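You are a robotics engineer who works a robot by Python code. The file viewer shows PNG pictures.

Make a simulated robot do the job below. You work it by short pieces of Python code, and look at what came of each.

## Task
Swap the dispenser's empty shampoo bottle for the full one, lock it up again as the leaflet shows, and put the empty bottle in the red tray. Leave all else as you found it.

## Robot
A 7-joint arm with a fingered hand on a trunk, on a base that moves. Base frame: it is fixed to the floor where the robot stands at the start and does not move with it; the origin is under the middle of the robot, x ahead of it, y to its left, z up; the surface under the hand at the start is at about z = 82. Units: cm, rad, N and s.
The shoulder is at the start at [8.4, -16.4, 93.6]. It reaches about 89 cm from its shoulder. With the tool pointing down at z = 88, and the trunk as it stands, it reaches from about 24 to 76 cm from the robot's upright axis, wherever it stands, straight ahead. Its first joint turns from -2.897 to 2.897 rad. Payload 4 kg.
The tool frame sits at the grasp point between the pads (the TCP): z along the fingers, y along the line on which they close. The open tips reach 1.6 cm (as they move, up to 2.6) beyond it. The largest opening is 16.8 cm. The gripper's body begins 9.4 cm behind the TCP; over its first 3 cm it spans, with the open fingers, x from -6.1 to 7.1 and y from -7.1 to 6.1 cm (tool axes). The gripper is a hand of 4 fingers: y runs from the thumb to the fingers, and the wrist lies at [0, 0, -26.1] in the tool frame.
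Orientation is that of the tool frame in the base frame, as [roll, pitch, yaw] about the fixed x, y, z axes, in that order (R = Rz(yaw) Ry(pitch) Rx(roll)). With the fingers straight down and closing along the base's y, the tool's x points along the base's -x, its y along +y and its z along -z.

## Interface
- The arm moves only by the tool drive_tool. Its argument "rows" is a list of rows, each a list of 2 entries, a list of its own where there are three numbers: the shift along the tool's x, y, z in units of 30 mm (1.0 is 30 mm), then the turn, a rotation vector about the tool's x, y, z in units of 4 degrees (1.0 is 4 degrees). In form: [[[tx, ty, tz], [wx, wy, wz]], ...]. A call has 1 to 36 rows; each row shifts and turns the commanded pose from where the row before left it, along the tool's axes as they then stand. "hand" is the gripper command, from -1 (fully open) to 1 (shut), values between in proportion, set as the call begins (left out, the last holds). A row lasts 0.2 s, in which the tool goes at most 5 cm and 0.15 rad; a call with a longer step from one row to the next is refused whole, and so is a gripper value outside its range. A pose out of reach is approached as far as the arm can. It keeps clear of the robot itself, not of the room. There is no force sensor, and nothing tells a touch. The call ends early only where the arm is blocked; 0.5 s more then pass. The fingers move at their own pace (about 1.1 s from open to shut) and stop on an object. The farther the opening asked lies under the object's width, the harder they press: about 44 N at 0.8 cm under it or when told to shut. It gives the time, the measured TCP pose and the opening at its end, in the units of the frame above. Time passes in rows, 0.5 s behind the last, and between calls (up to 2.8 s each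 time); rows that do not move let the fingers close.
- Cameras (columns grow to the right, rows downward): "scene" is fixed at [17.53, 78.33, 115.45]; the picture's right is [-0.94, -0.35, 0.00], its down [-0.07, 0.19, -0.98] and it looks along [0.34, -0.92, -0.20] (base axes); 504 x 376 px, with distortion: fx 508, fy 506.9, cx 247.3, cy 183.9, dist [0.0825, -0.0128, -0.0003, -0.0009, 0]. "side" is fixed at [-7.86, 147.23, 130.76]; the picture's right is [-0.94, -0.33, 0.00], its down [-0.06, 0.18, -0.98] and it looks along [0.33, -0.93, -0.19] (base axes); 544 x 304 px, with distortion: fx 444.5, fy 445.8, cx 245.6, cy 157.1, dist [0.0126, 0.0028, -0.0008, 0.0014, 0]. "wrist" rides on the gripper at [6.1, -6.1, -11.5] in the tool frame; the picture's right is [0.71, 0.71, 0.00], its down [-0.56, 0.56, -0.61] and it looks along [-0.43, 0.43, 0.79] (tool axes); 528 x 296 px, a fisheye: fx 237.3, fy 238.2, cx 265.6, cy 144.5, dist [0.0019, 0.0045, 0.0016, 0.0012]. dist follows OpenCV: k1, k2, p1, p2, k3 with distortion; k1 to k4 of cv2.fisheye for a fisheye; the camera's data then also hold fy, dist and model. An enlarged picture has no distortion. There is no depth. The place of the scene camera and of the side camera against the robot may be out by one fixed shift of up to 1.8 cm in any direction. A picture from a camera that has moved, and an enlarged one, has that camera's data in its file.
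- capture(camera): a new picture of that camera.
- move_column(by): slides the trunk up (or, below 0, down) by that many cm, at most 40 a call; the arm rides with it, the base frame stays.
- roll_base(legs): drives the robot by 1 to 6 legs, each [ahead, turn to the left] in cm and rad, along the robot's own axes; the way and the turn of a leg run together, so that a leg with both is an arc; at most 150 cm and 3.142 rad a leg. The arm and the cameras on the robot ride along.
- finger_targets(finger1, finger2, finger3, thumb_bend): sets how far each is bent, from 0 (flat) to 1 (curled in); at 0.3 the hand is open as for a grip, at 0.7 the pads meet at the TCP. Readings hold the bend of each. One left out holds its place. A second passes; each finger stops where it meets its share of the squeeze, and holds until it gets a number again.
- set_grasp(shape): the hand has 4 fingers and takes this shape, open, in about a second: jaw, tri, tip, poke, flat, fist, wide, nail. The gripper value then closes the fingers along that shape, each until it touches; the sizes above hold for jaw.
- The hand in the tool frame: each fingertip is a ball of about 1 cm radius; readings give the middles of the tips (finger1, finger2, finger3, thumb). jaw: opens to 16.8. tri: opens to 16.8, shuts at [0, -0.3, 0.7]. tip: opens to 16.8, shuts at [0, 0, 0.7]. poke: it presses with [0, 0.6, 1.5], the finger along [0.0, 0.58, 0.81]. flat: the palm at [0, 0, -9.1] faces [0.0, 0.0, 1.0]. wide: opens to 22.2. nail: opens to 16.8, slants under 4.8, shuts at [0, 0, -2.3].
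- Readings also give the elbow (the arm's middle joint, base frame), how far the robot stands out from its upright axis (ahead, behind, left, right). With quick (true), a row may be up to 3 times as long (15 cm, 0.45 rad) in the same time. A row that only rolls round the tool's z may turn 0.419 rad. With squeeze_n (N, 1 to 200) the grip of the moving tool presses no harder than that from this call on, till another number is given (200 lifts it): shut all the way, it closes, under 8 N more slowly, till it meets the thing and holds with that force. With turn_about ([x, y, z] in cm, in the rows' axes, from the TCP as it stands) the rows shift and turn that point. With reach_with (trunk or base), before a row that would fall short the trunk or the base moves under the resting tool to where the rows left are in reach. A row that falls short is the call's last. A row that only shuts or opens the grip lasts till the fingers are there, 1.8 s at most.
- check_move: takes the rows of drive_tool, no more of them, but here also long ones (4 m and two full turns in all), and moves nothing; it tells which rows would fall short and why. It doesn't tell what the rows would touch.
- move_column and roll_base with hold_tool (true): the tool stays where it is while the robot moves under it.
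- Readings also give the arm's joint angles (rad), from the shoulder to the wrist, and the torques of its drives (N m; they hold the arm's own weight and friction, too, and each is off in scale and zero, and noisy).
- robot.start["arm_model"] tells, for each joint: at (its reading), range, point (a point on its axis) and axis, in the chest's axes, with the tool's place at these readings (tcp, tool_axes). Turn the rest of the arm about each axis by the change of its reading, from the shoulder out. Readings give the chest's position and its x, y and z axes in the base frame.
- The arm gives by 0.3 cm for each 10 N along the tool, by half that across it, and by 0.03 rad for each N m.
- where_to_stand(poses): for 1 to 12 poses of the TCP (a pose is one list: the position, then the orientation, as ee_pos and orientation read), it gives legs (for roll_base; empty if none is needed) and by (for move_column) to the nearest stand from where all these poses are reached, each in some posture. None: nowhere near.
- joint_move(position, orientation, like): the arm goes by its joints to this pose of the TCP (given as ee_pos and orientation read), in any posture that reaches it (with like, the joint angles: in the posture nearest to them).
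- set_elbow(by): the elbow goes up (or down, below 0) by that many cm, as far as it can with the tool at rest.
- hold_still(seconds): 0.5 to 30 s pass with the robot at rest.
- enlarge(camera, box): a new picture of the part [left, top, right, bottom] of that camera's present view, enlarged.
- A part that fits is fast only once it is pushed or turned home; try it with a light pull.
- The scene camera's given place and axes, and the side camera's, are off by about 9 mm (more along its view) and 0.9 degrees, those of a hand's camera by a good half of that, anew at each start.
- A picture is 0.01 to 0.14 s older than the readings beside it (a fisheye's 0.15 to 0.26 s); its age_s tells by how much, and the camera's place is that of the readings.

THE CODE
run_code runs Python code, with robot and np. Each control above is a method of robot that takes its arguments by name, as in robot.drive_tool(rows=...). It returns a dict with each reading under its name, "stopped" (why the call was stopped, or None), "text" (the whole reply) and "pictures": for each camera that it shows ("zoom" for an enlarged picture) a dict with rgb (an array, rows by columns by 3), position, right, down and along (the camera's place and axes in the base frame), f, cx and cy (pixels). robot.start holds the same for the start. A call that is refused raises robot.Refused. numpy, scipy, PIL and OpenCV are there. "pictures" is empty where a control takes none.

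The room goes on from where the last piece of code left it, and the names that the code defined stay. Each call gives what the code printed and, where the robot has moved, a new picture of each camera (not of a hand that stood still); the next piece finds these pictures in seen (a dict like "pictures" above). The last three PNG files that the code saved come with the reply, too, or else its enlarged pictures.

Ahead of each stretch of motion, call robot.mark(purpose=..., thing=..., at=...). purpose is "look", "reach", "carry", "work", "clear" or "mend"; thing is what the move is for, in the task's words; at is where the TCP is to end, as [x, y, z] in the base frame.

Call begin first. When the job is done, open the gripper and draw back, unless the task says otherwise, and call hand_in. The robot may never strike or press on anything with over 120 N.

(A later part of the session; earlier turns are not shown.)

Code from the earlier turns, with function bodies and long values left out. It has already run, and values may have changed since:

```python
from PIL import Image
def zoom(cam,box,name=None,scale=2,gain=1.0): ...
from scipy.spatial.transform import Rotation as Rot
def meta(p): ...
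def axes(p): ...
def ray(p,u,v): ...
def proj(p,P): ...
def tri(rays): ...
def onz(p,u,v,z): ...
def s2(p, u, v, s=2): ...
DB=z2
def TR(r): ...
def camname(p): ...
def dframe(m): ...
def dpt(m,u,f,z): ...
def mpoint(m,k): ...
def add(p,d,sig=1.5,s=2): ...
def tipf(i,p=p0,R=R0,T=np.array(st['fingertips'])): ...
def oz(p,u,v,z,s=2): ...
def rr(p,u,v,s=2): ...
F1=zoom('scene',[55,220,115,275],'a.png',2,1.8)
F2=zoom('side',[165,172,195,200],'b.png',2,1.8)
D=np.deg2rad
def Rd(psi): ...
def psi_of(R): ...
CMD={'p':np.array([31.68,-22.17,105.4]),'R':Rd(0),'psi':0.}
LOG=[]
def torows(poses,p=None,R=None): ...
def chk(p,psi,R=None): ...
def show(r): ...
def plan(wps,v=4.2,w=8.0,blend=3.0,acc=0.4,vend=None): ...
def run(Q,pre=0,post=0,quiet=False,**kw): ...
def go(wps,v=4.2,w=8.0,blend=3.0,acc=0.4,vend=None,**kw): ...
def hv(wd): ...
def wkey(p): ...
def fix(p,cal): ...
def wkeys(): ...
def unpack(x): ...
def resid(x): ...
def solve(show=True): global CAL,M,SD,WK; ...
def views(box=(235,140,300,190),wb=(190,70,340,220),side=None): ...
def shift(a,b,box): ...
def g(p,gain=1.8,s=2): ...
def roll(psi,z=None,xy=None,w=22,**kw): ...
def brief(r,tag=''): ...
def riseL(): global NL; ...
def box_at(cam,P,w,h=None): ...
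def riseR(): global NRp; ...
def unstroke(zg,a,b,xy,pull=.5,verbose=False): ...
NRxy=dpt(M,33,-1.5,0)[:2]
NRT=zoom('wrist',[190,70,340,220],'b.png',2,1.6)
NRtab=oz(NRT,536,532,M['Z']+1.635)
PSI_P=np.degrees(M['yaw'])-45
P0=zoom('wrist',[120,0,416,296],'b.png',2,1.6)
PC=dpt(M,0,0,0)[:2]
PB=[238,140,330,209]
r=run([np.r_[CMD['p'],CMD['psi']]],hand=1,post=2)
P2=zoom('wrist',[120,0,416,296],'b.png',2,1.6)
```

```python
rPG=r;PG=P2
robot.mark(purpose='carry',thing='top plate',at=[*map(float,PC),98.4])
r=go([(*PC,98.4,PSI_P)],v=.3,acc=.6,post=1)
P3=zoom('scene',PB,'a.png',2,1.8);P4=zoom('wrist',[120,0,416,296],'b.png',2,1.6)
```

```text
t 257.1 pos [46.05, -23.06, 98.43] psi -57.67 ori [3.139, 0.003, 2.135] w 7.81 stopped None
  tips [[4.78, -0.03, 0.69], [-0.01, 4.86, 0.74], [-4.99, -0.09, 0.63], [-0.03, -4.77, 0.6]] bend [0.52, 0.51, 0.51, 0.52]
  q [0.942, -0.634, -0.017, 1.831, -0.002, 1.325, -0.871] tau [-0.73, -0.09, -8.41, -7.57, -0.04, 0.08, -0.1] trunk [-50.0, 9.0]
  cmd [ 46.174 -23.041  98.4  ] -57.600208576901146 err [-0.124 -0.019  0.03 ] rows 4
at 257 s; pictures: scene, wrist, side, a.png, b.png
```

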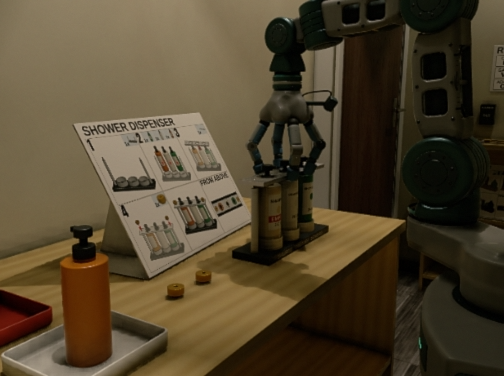

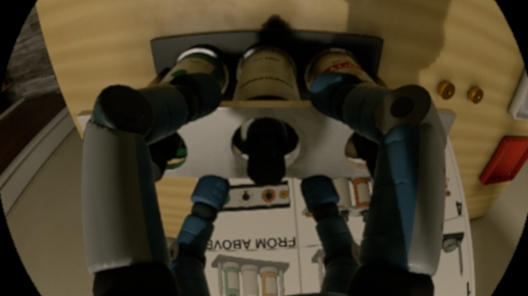

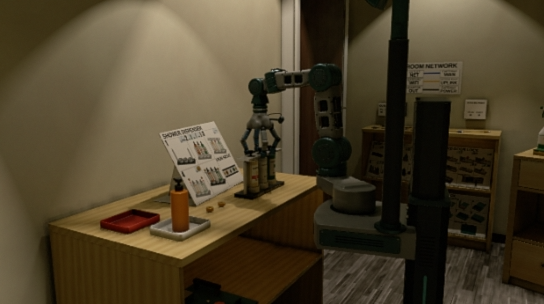

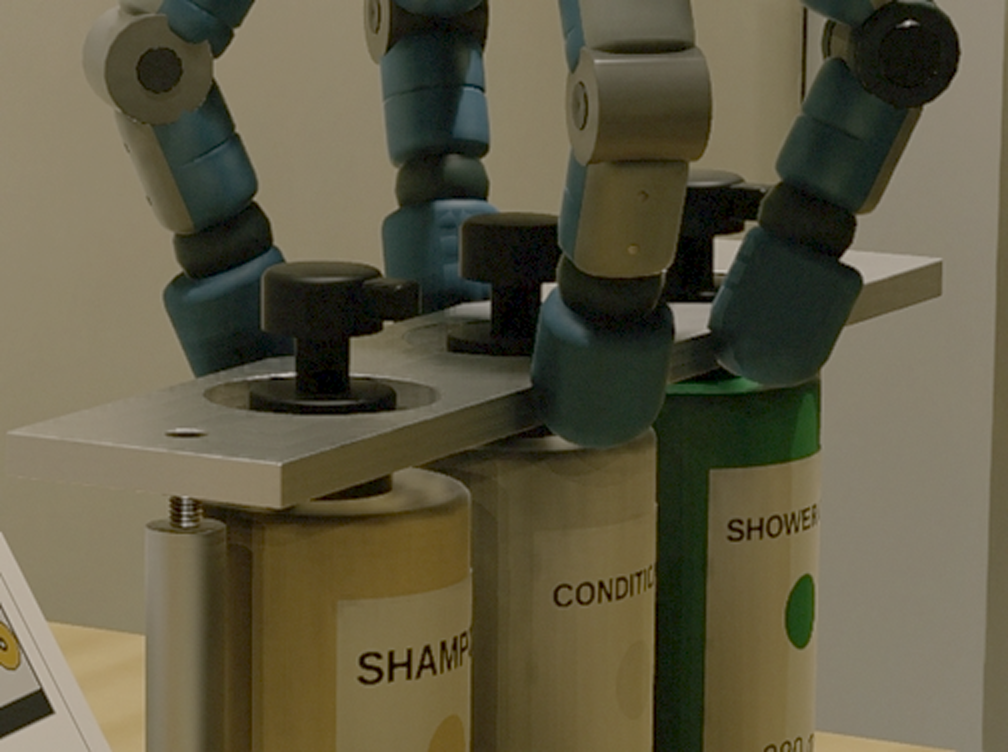

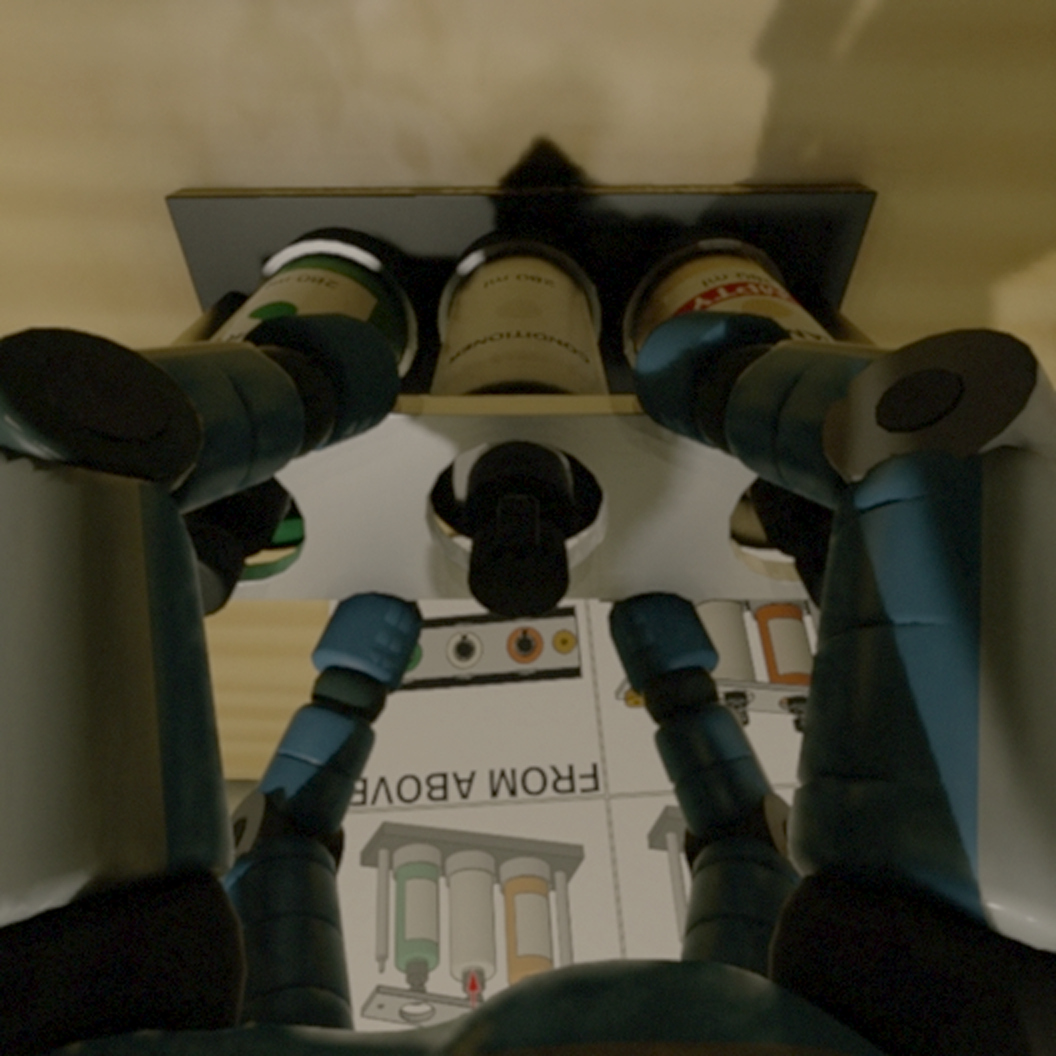

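```python
PL=dpt(M,30,8,0)[:2];print(PL)
O_,U_,F_=dframe(M)
robot.mark(purpose='carry',thing='top plate',at=[*map(float,PL),83.6])
pf=PC+.3*F_[:2]
Q1=plan([(*PC,99.25,PSI_P),(*pf,99.9,PSI_P),(*pf,102.0,PSI_P)],v=.6,acc=.5,vend=1,blend=.2)
keep=dict(CMD);CMD.update(p=Q1[-1][:3].copy())
Q2=plan([(*pf,103.4,PSI_P),(*dpt(M,29,7.7,0)[:2],103.4,PSI_P),(*PL,93,PSI_P),(*PL,84.0,PSI_P)],v=3.2,acc=.25,vend=.15,blend=5)
CMD.update(keep)
r=run(np.vstack([Q1,Q2]))
TPbox=box_at('scene',np.r_[PL,84],160)
K1=zoom('scene',TPbox,'a.png',2,1.8);K2=zoom('wrist',[120,0,416,296],'b.png',2,1.6)
```

```text
[44.905  7.982]
t 262.9 pos [44.87, 7.91, 83.92] psi -57.67 ori [3.139, 0.003, 2.135] w 7.83 stopped None
  tips [[4.78, -0.03, 0.69], [-0.02, 4.89, 0.59], [-4.99, -0.09, 0.63], [-0.03, -4.77, 0.6]] bend [0.52, 0.51, 0.51, 0.52]
  q [0.356, -0.89, 0.019, 2.334, 0.002, 0.787, -0.031] tau [-0.44, 0.15, -7.39, -6.4, -0.06, 0.08, -0.12] trunk [-50.0, 9.0]
  cmd [44.905  7.982 84.   ] -57.600208576901146 err [-0.035 -0.072 -0.08 ] rows 27
at 263 s; pictures: scene, wrist, side, a.png, b.png
```

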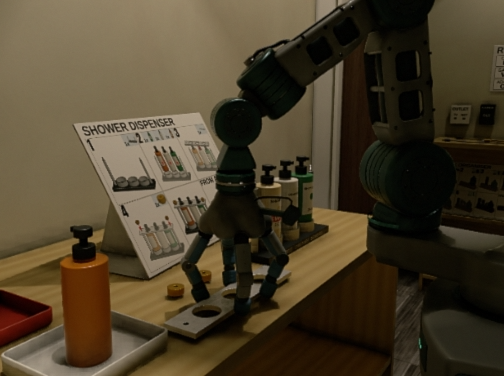

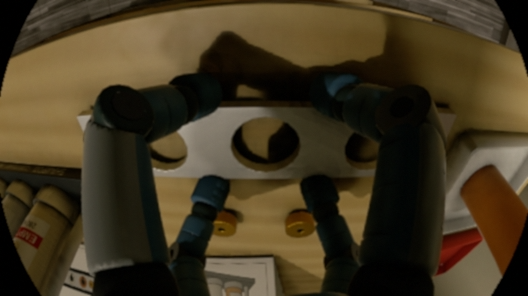

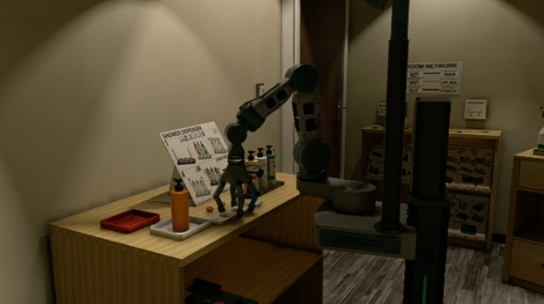

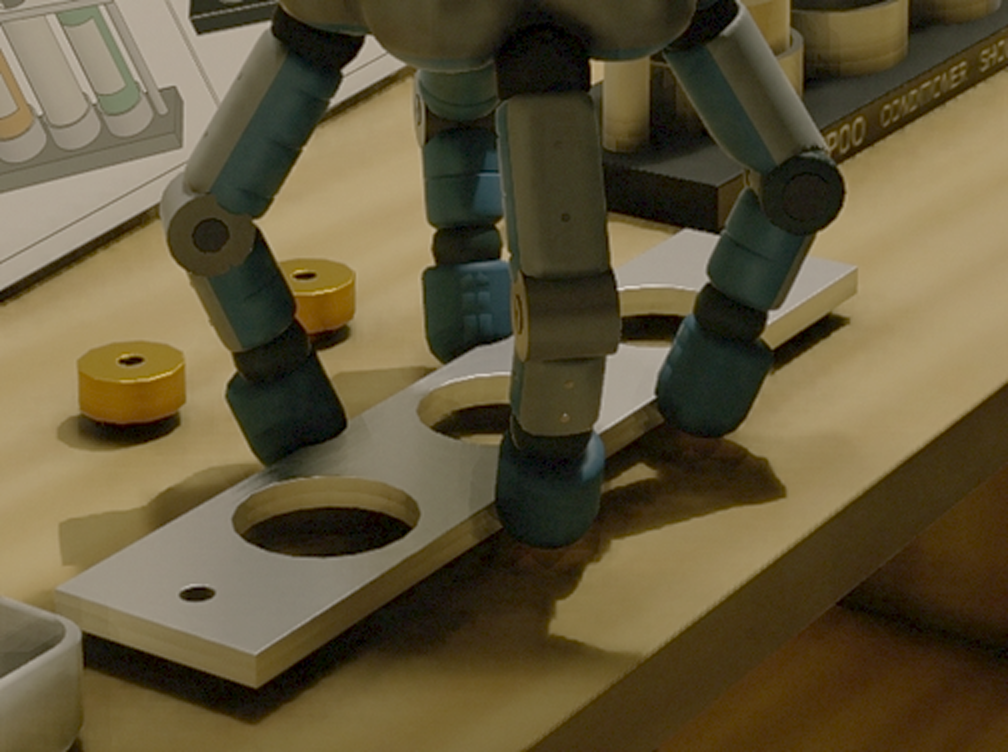

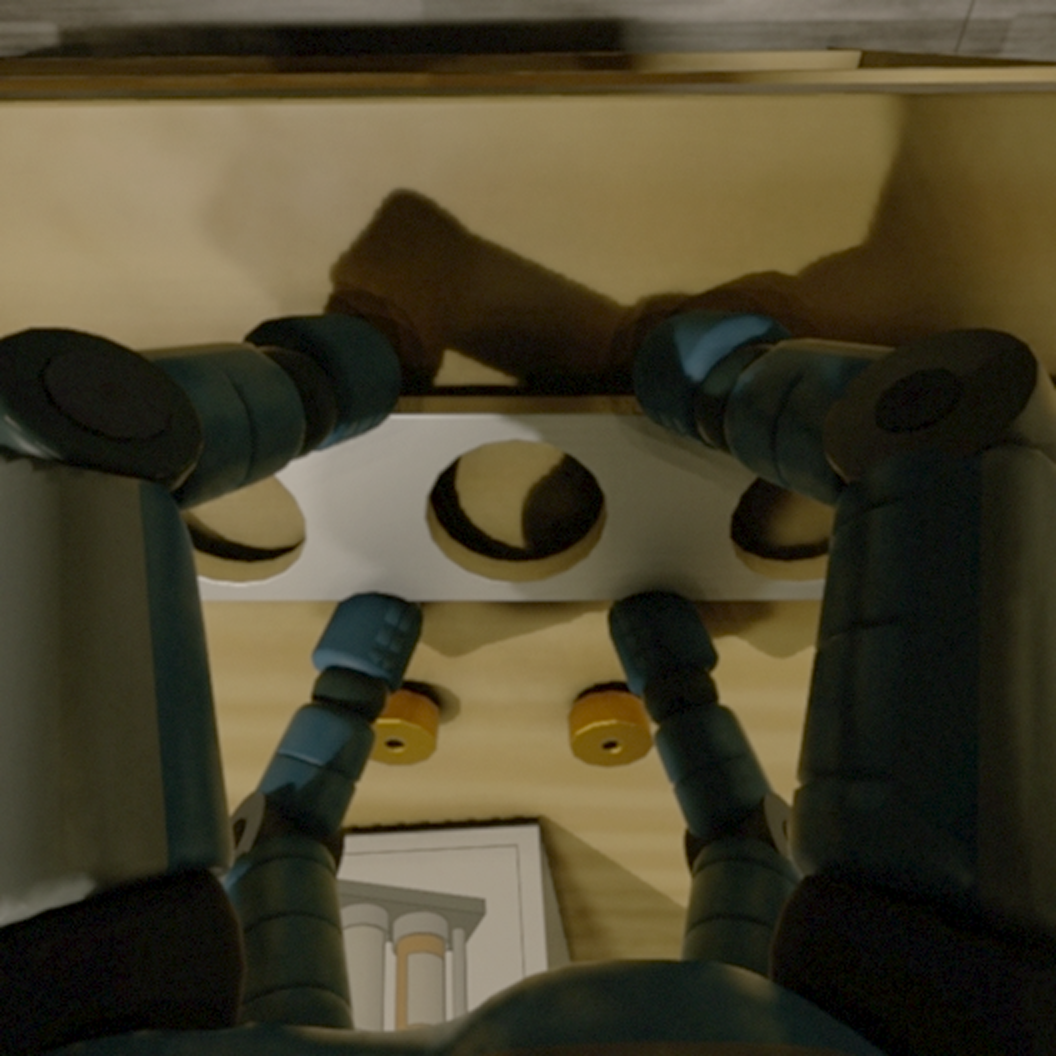

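```python
r=go([(*PL,83.55,PSI_P)],v=.25,acc=.6,post=1)
K3=zoom('wrist',[120,0,416,296])
robot.mark(purpose='clear',thing='top plate',at=[*map(float,PL),83.6])
r=run([np.r_[CMD['p'],CMD['psi']]],hand=hv(10.8));rPP=r
K1=zoom('scene',TPbox,'a.png',2,1.8);PT=zoom('wrist',[120,0,416,296],'b.png',2,1.6)
E0=zoom('scene',[235,150,335,265],'c.png',2,1.8)
```

```text
t 264.2 pos [44.89, 7.83, 83.81] psi -57.67 ori [3.139, 0.001, 2.135] w 7.83 stopped None
  tips [[4.78, -0.03, 0.69], [-0.02, 4.89, 0.59], [-4.99, 0.0, 0.68], [-0.03, -4.77, 0.6]] bend [0.52, 0.51, 0.51, 0.52]
  q [0.356, -0.887, 0.03, 2.335, 0.0, 0.775, -0.033] tau [-0.57, -0.22, -6.66, -5.15, -0.1, -0.03, -0.05] trunk [-50.0, 9.0]
  cmd [44.905  7.982 83.55 ] -57.600208576901146 err [-0.015 -0.152  0.26 ] rows 4
t 265.9 pos [44.9, 7.87, 83.77] psi -57.67 ori [3.137, 0.001, 2.135] w 10.22 stopped None
  tips [[6.21, 0.06, 0.71], [-0.04, 5.95, 0.75], [-6.19, 0.03, 0.73], [-0.05, -5.98, 0.57]] bend [0.45, 0.46, 0.45, 0.45]
  q [0.356, -0.887, 0.031, 2.335, 0.0, 0.773, -0.033] tau [0.1, 0.09, -5.95, -4.54, -0.1, 0.2, -0.07] trunk [-50.0, 9.0]
  cmd [44.905  7.982 83.55 ] -57.600208576901146 err [-0.005 -0.112  0.22 ] rows 1
at 266 s; pictures: scene, wrist, side, a.png, b.png, c.png
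```

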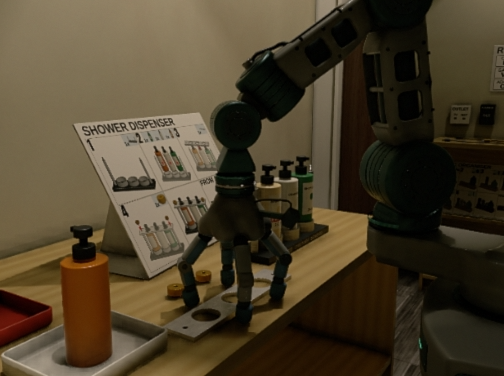

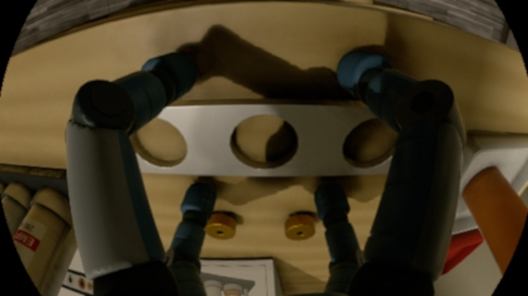

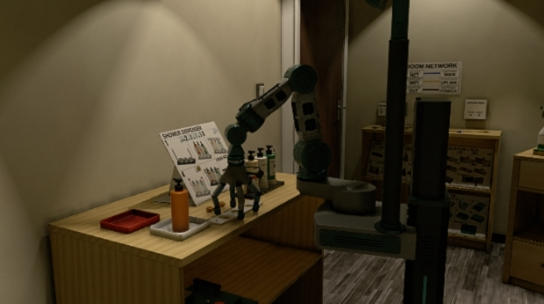

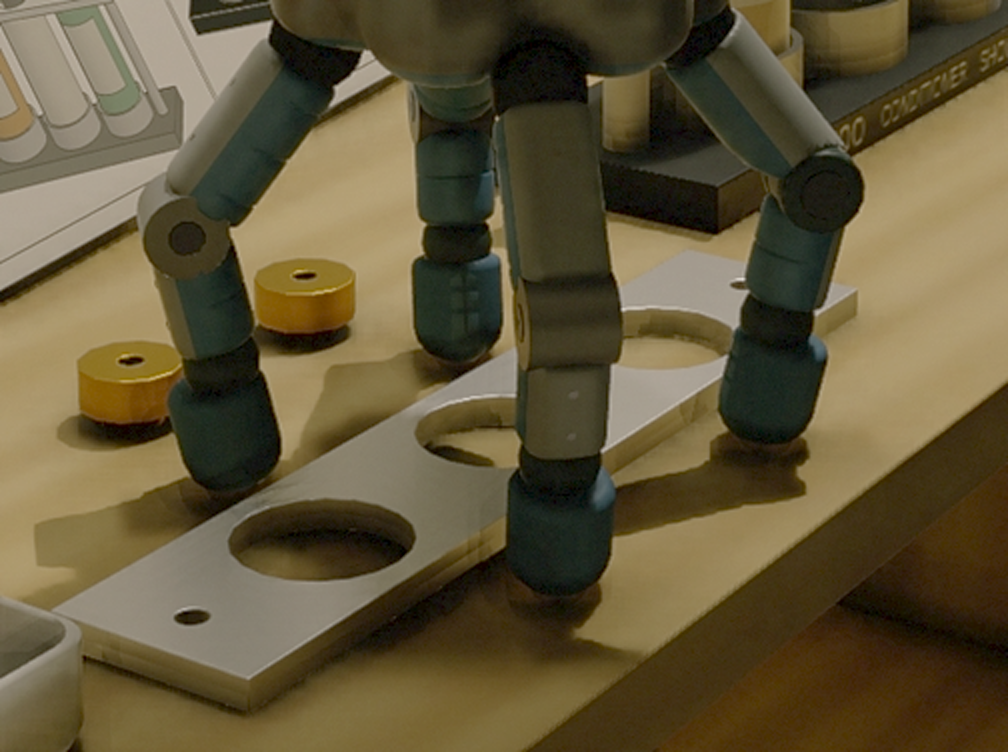

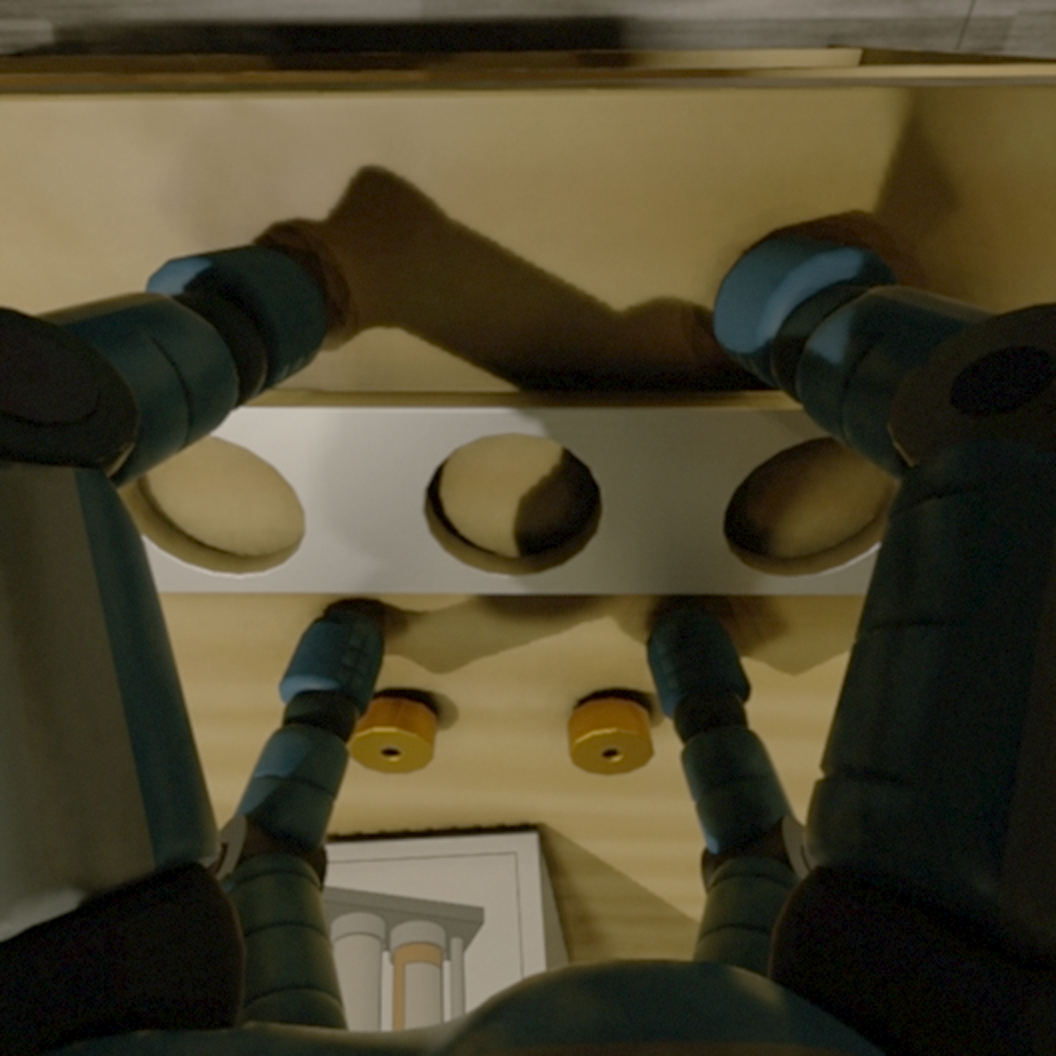

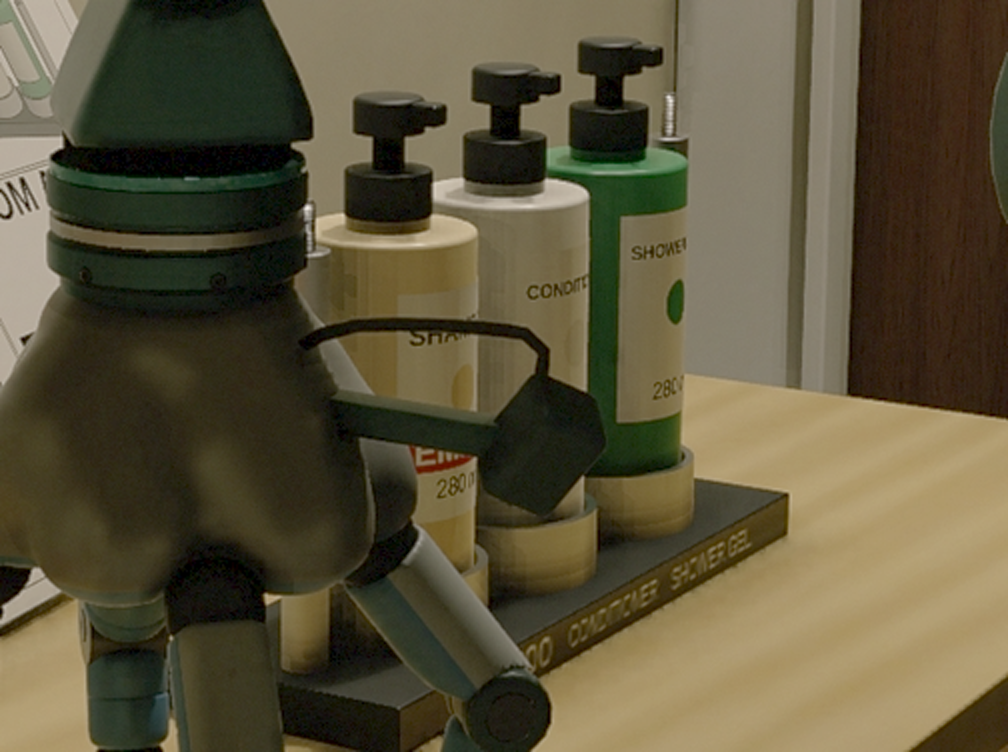

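```python
redc=np.mean([oz(DB,*a,M['Z']+2.35) for a in[(133,415),(322,461),(542,368),(358,335)]],axis=0);print(redc)
for p_ in([74.3,29,91.8],[72,27.3,91.8],[71.2,26.6,91.8],[72,27.3,97]):
    print(p_,robot.where_to_stand(poses=[[*p_,*Rot.from_matrix(Rd(-57)).as_euler('xyz')]]).get('text'))
    chk(p_,PSI_P)
# full bottle: head centre and spout
FB=tri([rr(F1,470,106),rr(F2,510,142)]);print('head top',FB)
Image.fromarray(g(zoom('wrist',[420,110,528,280]))).save('a.png')
for a in range(-60,30,10):
    d=np.array([np.cos(D(a)),np.sin(D(a)),0]);n=np.array([-d[1],d[0],0])
    pts=[FB[0]+1.88*d+s*.36*n+[0,0,-.15] for s in(1,-1)]
    print(a,(proj(fix(F1,CAL),pts)*2+.5).round(0).ravel(),(proj(fix(F2,CAL),pts)*2+.5).round(0).ravel())
```

```text
[74.363 28.683 84.287]
[74.3, 29, 91.8] legs: [[0.0, 1.326], [30.92, 0.0], [0.0, -1.326]]
by: 0.0
[74.3, 29, 91.8] -57.600208576901146 would fall short: row 4 (row 4: the arm can't take that pose from this posture; short by 4.7 cm and 0.0 rad; no clear posture reaches the last pose from here; it does with the base 10.0 cm ahead and 0.0 to the left; it does with the tool turned by [0.14, -0.227, 0.0] rad about the base axes; with reach_with the robot looks for a place from which the rows are in reach)
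fingertips at the last pose, as now bent (base frame): [[71.0, 34.2, 91.0], [79.4, 32.2, 91.0], [77.6, 23.8, 91.0], [69.2, 25.7, 91.1]]
[72, 27.3, 91.8] legs: [[0.0, 1.25], [23.72, 0.0], [0.0, -1.25]]
by: 0.0
[72, 27.3, 91.8] -57.600208576901146 would fall short: row 4 (row 4: the arm can't take that pose from this posture; short by 1.9 cm and 0.0 rad; no clear posture reaches the last pose from here; it does with the base 10.0 cm ahead and 0.0 to the left; it does with the tool turned by [0.14, -0.227, 0.0] rad about the base axes; with reach_with the robot looks for a place from which the rows are in reach)
fingertips at the last pose, as now bent (base frame): [[68.7, 32.5, 91.0], [77.1, 30.5, 91.0], [75.3, 22.1, 91.0], [66.9, 24.0, 91.1]]
[71.2, 26.6, 91.8] legs: [[0.0, 1.25], [23.72, 0.0], [0.0, -1.25]]
by: 0.0
[71.2, 26.6, 91.8] -57.600208576901146 would fall short: row 4 (row 4: the arm can't take that pose from this posture; short by 0.9 cm and 0.0 rad; the last pose is in reach with the trunk moved by 5.0 cm; with reach_with the robot looks for a place from which the rows are in reach)
fingertips at the last pose, as now bent (base frame): [[67.9, 31.8, 91.0], [76.2, 29.8, 91.0], [74.4, 21.4, 91.0], [66.1, 23.3, 91.1]]
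[72, 27.3, 97] legs: [[0.0, 1.326], [30.92, 0.0], [0.0, -1.326]]
by: 0.0
[72, 27.3, 97] -57.600208576901146 would fall short: row 4 (row 4: the arm can't take that pose from this posture; short by 3.6 cm and 0.0 rad; no clear posture reaches the last pose from here; it does with the base 10.0 cm ahead and 0.0 to the left; it does with the tool turned by [0.14, -0.227, 0.0] rad about the base axes; with reach_with the robot looks for a place from which the rows are in reach)
fingertips at the last pose, as now bent (base frame): [[68.7, 32.5, 96.2], [77.1, 30.5, 96.2], [75.3, 22.1, 96.2], [66.9, 24.0, 96.3]]
head top (array([55.659, 29.388, 98.713]), [0.0035193919760734107, 0.0035193919760596977])
-60 [460.  67. 544.  63.] [480. 123. 531. 120.]
-50 [421.  71. 506.  64.] [457. 126. 507. 121.]
-40 [383.  77. 467.  66.] [435. 130. 484. 123.]
-30 [348.  85. 427.  71.] [416. 134. 460. 125.]
-20 [316.  93. 389.  76.] [400. 139. 439. 129.]
-10 [288. 103. 354.  83.] [387. 144. 419. 133.]
0 [266. 113. 321.  92.] [377. 150. 402. 138.]
10 [250. 124. 293. 101.] [372. 155. 389. 143.]
20 [240. 134. 269. 111.] [371. 161. 379. 149.]
at 266 s; pictures: scene, wrist, side, a.png
```

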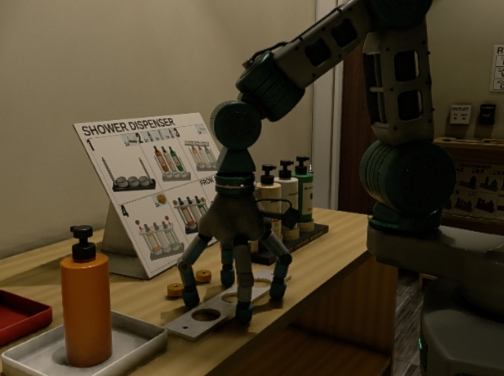

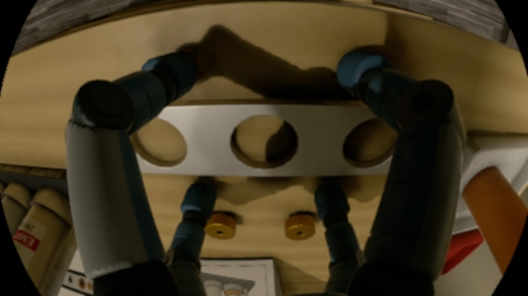

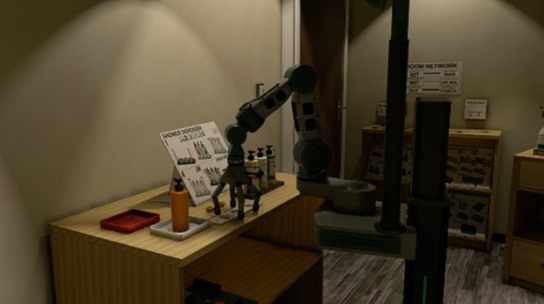

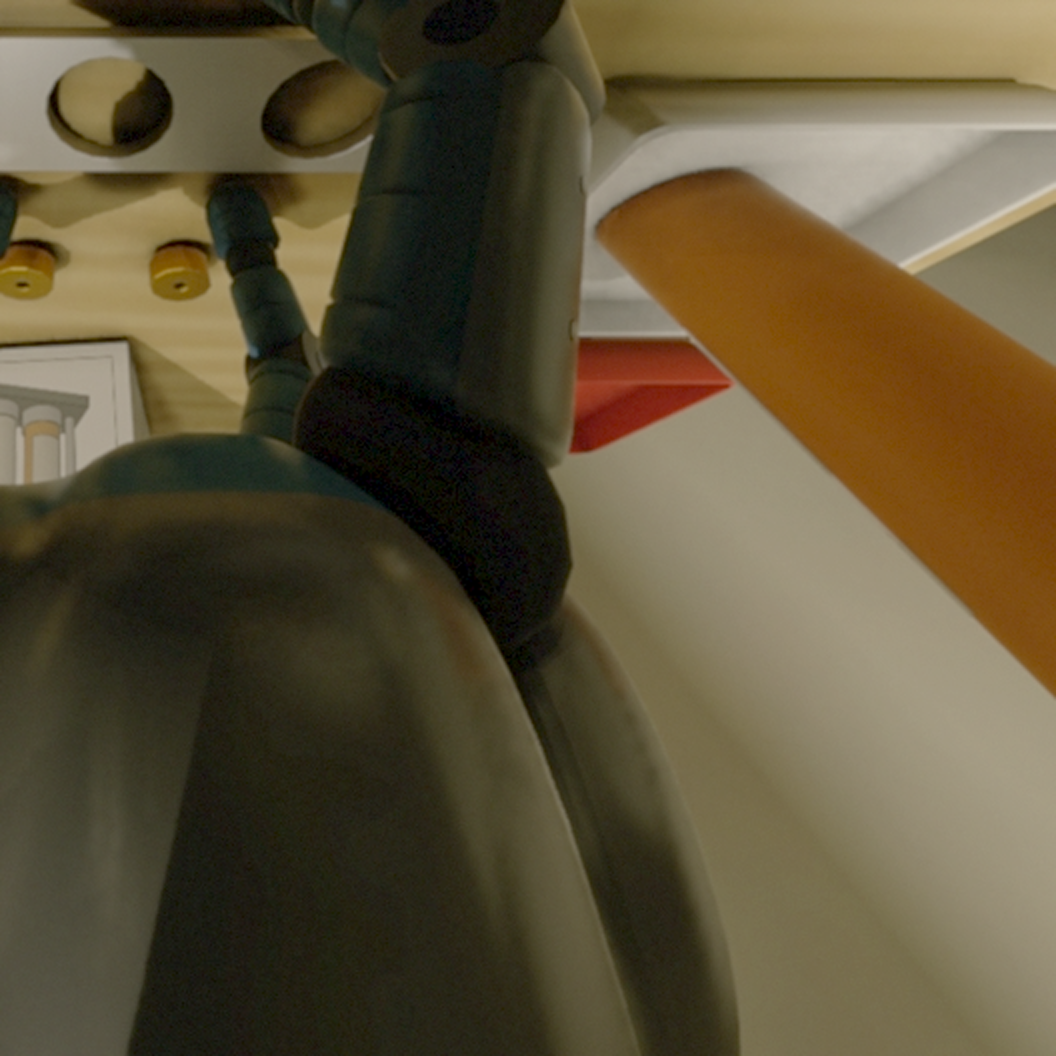

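```python
AX=Rd(PSI_P).T@(-U_)
CMD['th']=0.
def Rf(psi,th=0.): return Rd(psi)@Rot.from_rotvec(AX*D(th)).as_matrix()
def cur(): return np.r_[CMD['p'],CMD['psi'],CMD['th']]
def plan(wps,v=4.2,w=8.0,blend=3.0,acc=0.4,vend=None,start=None):
    P=[cur() if start is None else np.array(start,float)]+[np.r_[a,0][:5].astype(float) for a in wps]
    pts=[P[0]]
    for i in range(1,len(P)-1):
        a,b,c=P[i-1],P[i],P[i+1]
        l1=max(np.linalg.norm((b-a)[:3]),1e-6);l2=max(np.linalg.norm((c-b)[:3]),1e-6)
        s=b+(a-b)*min(.45,blend/l1);e=b+(c-b)*min(.45,blend/l2)
        pts+=[(1-t)**2*s+2*t*(1-t)*b+t*t*e for t in np.linspace(0,1,12)]
    pts.append(P[-1]);pts=np.array(pts);d=np.diff(pts,axis=0)
    L=np.r_[0,np.cumsum(np.maximum(np.linalg.norm(d[:,:3],axis=1)/v,np.linalg.norm(d[:,3:],axis=1)/w))];T=L[-1]
    n=1
    while True:
        k=np.arange(n);sp=np.minimum(1,np.minimum(acc*(k+1),(vend or acc)*(n-k)))
        if sp.sum()>=T-1e-9:break
        n+=1
    s=np.cumsum(sp)/sp.sum()*T
    return np.array([[np.interp(x,L,pts[:,j]) for j in range(5)] for x in s])
def run(Q,pre=0,post=0,quiet=False,**kw):
    Q=list(Q);Q=[cur()]*pre+Q+[Q[-1]]*post
    for i in range(0,len(Q),36):
        part=Q[i:i+36]
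        r=robot.drive_tool(rows=torows([(q[:3],Rf(q[3],q[4])) for q in part]),**kw);kw.pop('hand',None)
        q=part[-1];CMD.update(p=np.array(q[:3]),psi=float(q[3]),th=float(q[4]),R=Rf(q[3],q[4]))
        if r['stopped']: print('STOPPED',r['text']);break
    if not quiet: show(r);print('  cmd',cur(),'err',np.array(r['ee_pos'])-CMD['p'],'rot err',Rot.from_matrix(TR(r)[1]@CMD['R'].T).as_rotvec(),'rows',len(Q))
    else: LOG.append({k:v for k,v in r.items() if k!='pictures'})
    return r
def chain(*segs):
    out=[];s=cur()
    for wps,kw in segs:
        Q=plan(wps,start=s,**kw);out+=list(Q);s=Q[-1]
    return np.array(out)
def chkw(wps): print(robot.check_move(rows=torows([(np.array(q[:3],float),Rf(q[3],q[4])) for q in wps]))['text'].split('\n')[0])
B1xy=dpt(M,M['Db'],0,0)[:2];print(B1xy)
RT=np.array([73.6,28.1])
for th in(12,15):
    chkw([(*PL,104,PSI_P,0),(*B1xy,104,PSI_P,th),(*B1xy,93,PSI_P,th),(*B1xy,109,PSI_P,th),(55,2,107,-45,th),(66,18,101,-30,th),(*RT,96,-22,th),(*RT,91.8,-22,th),(*(RT-[1.9,.8]),101,-22,th),(65,28,104,0,5),(55.66,29.4,103,32,0),(55.66,29.4,92,32,0),(55.66,29.4,107,0,0),(*B1xy,109,-147.6,0),(*B1xy,93,-147.6,0)])
```

```text
[ 47.744 -16.008]
every row is in reach
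every row is in reach
at 266 s; pictures: scene, wrist, side
```

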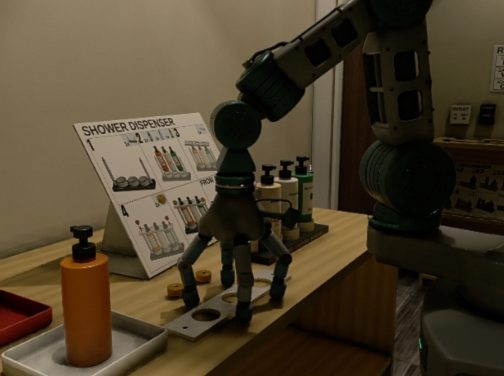

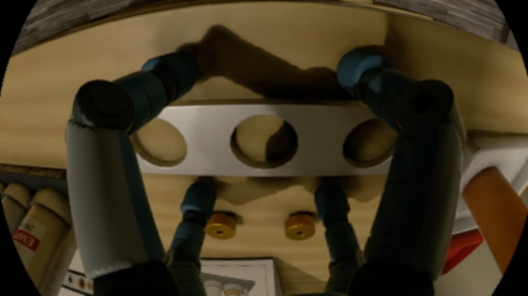

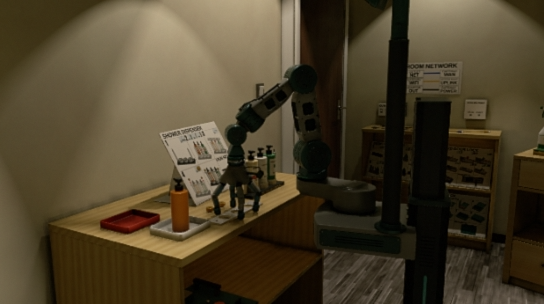

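```python
TH=12.
GB=B1xy+.15*F_[:2]
robot.mark(purpose='reach',thing='empty shampoo bottle',at=[*map(float,GB),93.0])
CMD['p']=CMD['p']+[-.02,-.09,0]
c=cur()
r=go([(c[0],c[1],95,PSI_P,0),(*dpt(M,19,4,0)[:2],103.8,PSI_P,6),(*GB,104.3,PSI_P,TH),(*GB,93.0,PSI_P,TH)],v=3.6,acc=.25,vend=.17,blend=3.5,hand=hv(8.6))
EB=[225,140,335,265]
K1=zoom('scene',EB,'a.png',2,1.8);K2=zoom('wrist',[120,0,416,296],'b.png',2,1.6)
```

```text
t 270.0 pos [47.58, -15.99, 92.9] psi -56.83 ori [2.99, 0.149, 2.127] w 8.6 stopped None
  tips [[5.27, 0.05, 0.7], [0.04, 5.34, 0.64], [-5.21, 0.11, 0.7], [-0.04, -5.19, 0.73]] bend [0.5, 0.5, 0.5, 0.5]
  q [0.89, -0.827, -0.188, 2.224, 0.051, 0.897, -0.672] tau [-0.13, -0.18, -5.83, -6.82, -0.13, -0.34, -0.07] trunk [-50.0, 9.0]
  cmd [ 47.598 -15.975  93.    -57.6    12.   ] err [-0.018 -0.015 -0.1  ] rot err [-0.    -0.003  0.002] rows 18
at 270 s; pictures: scene, wrist, side, a.png, b.png
```

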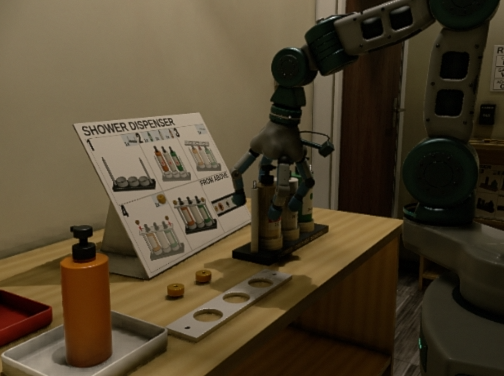

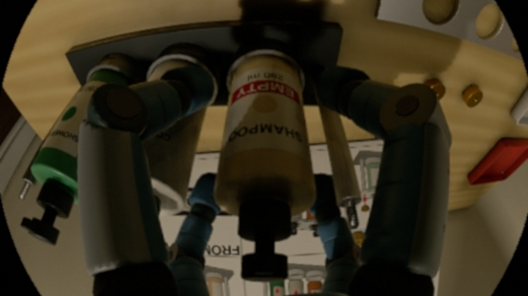

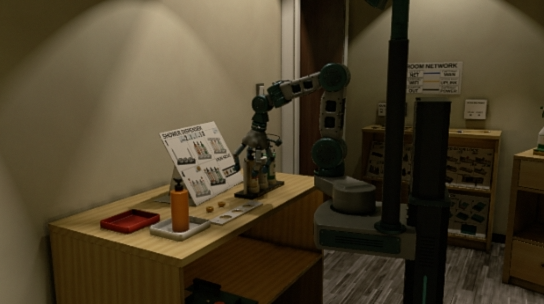

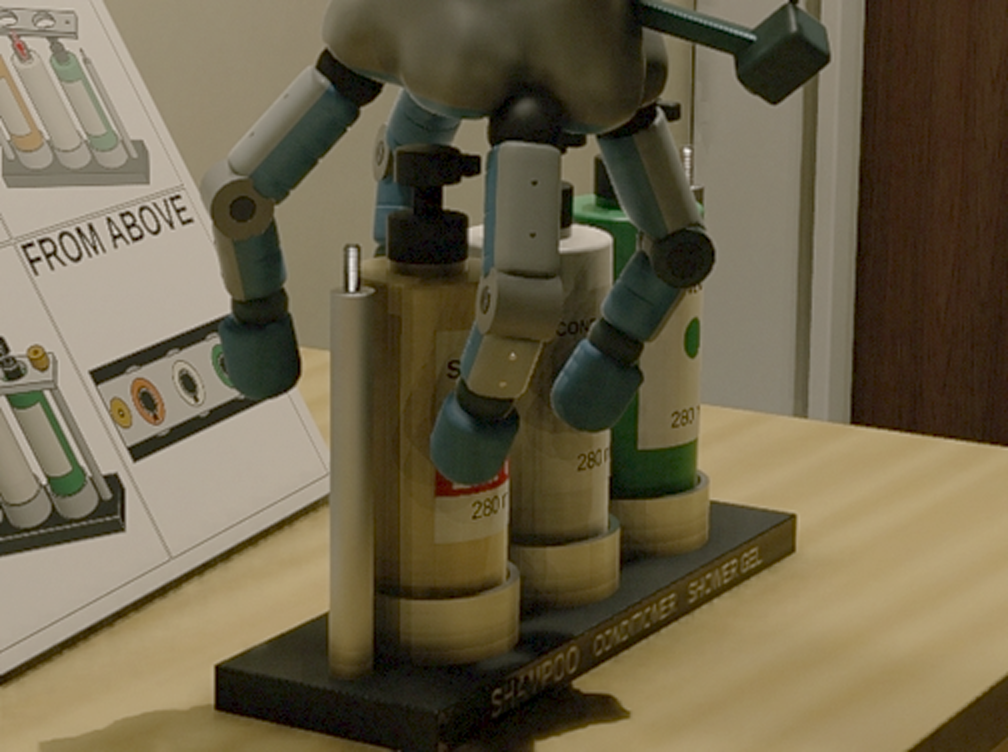

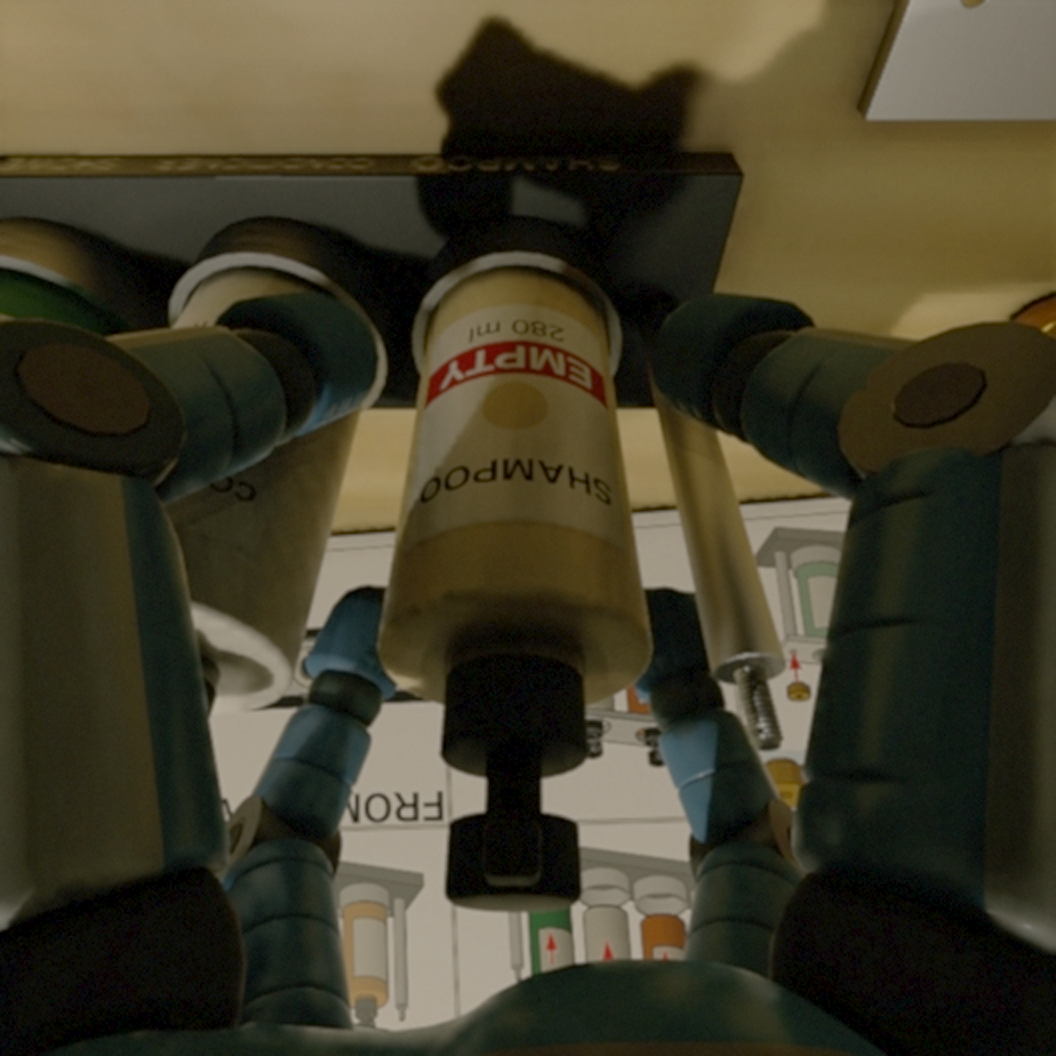

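```python
EMPTY_REF=K1
r=run([cur()],hand=1,squeeze_n=12,post=1)
robot.mark(purpose='carry',thing='empty shampoo bottle',at=[*map(float,RT),91.8])
r=go([(*GB,97.5,PSI_P,TH)],v=1.3,acc=.3,vend=.5)
K1=zoom('scene',EB,'a.png',2,1.8);K2=zoom('wrist',[120,0,416,296],'b.png',2,1.6)
```

```text
t 272.2 pos [47.59, -15.99, 92.89] psi -56.83 ori [2.99, 0.149, 2.127] w 5.05 stopped None
  tips [[3.33, -0.06, 0.62], [0.06, 3.49, 0.63], [-3.5, -0.01, 0.57], [0.05, -3.2, 0.59]] bend [0.59, 0.58, 0.58, 0.58]
  q [0.89, -0.827, -0.188, 2.224, 0.051, 0.897, -0.672] tau [-0.43, -0.1, -6.07, -7.01, 0.0, -0.28, -0.08] trunk [-50.0, 9.0]
  cmd [ 47.598 -15.975  93.    -57.6    12.   ] err [-0.008 -0.015 -0.11 ] rot err [-0.    -0.003  0.002] rows 2
t 273.8 pos [47.6, -15.95, 97.46] psi -56.83 ori [2.99, 0.149, 2.127] w 5.05 stopped None
  tips [[3.33, -0.06, 0.62], [0.06, 3.49, 0.63], [-3.5, -0.01, 0.57], [0.05, -3.2, 0.59]] bend [0.59, 0.58, 0.58, 0.58]
  q [0.874, -0.813, -0.241, 2.108, 0.066, 1.065, -0.688] tau [-0.42, -0.09, -5.49, -7.48, 0.01, -0.23, -0.11] trunk [-50.0, 9.0]
  cmd [ 47.598 -15.975  97.5   -57.6    12.   ] err [ 0.002  0.025 -0.04 ] rot err [-0.    -0.003  0.002] rows 6
at 274 s; pictures: scene, wrist, side, a.png, b.png
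```

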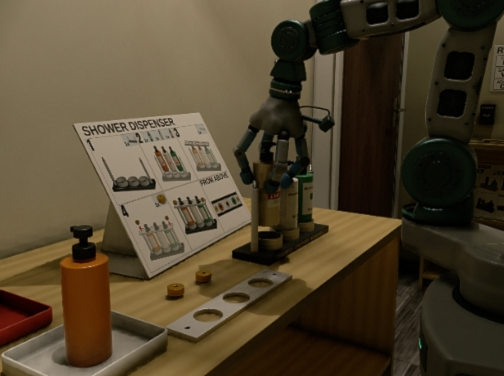

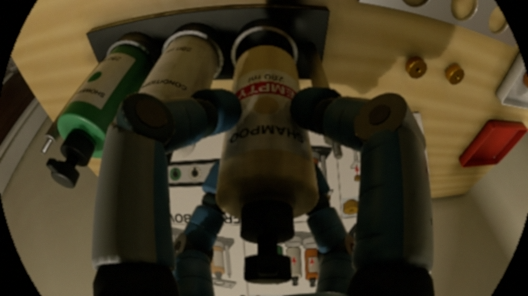

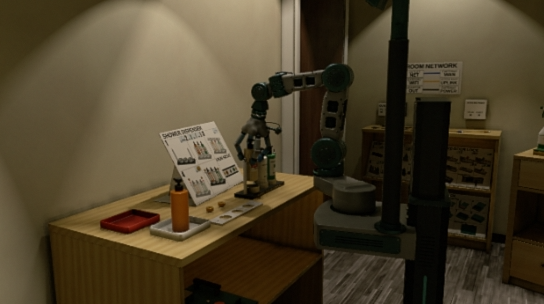

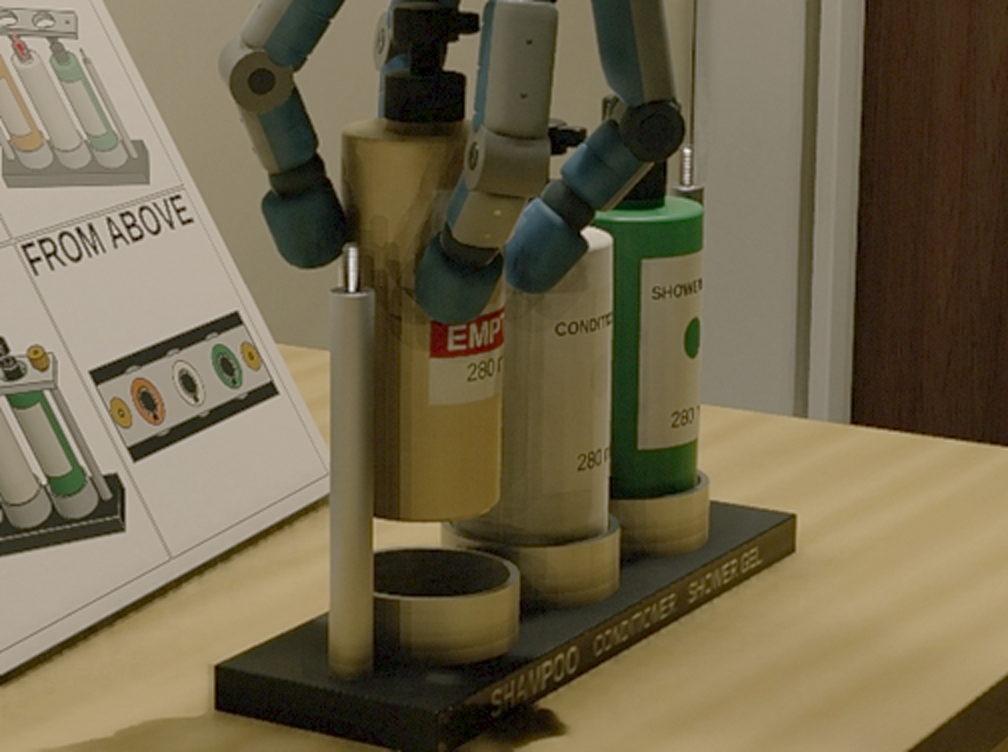

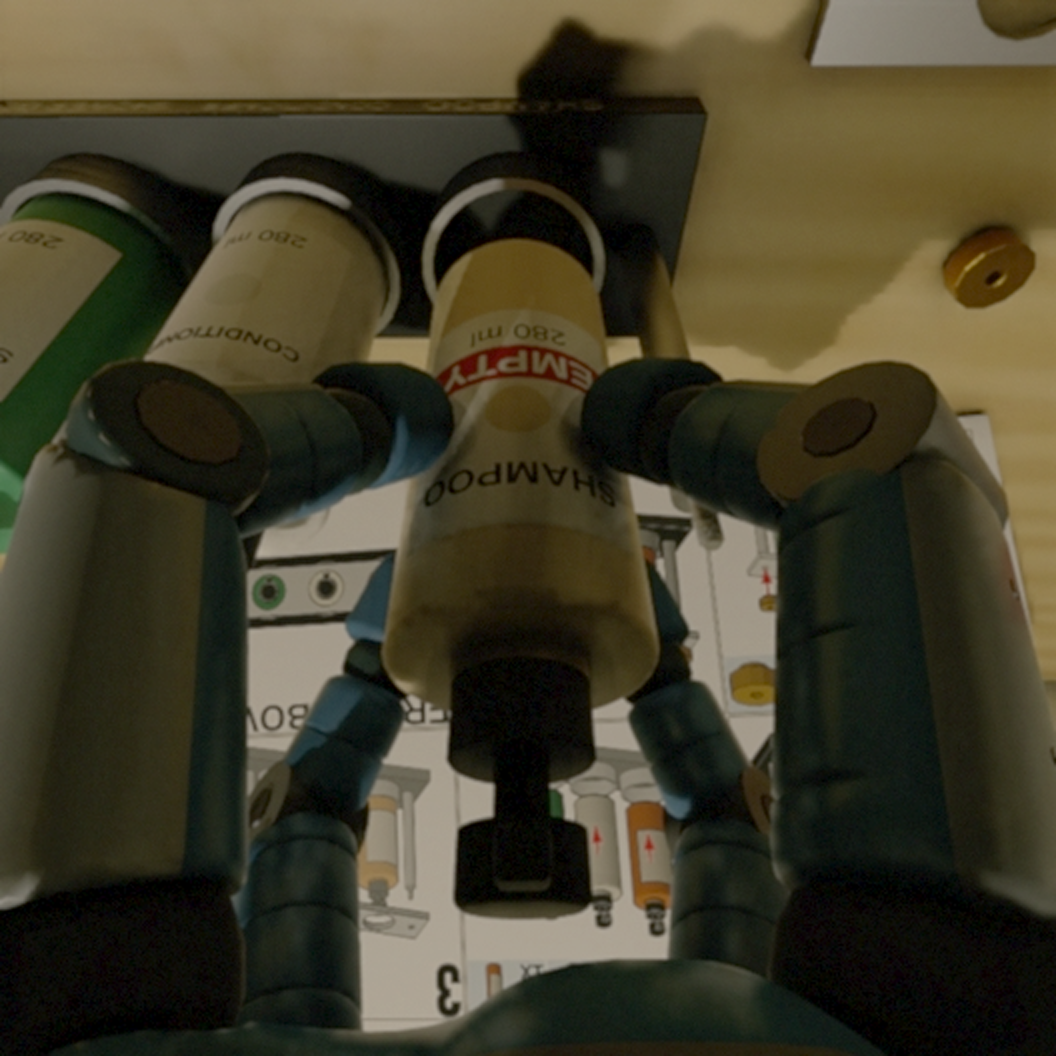

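```python
CUP=zoom('scene',[245,215,305,260]);CUPW=zoom('wrist',[225,30,305,110])
r=go([(*GB,110,PSI_P,TH),(55,2,108,-45,TH),(66,18,102,-30,TH),(*RT,98,-22,TH),(*RT,92.3,-22,TH)],v=4,acc=.3,vend=.15,blend=3)
K1=zoom('side',[85,140,185,245],'a.png',2,1.8);K2=zoom('wrist',[120,0,416,296],'b.png',2,1.6)
Image.fromarray(g(CUP)).save('c.png')
```

```text
t 278.7 pos [73.56, 28.06, 92.34] psi -21.52 ori [2.993, 0.147, 2.744] w 4.99 stopped None
  tips [[3.25, 0.0, 0.64], [0.06, 3.49, 0.63], [-3.5, -0.01, 0.57], [0.05, -3.2, 0.59]] bend [0.59, 0.58, 0.58, 0.58]
  q [-0.037, -0.501, 1.038, 0.452, 0.222, 1.44, -0.871] tau [-0.56, 0.0, -18.93, -7.53, -0.19, -0.17, -0.07] trunk [-50.0, 9.0]
  cmd [ 73.6  28.1  92.3 -22.   12. ] err [-0.04 -0.04  0.04] rot err [-0.     0.001 -0.003] rows 22
at 279 s; pictures: scene, wrist, side, a.png, b.png, c.png
```

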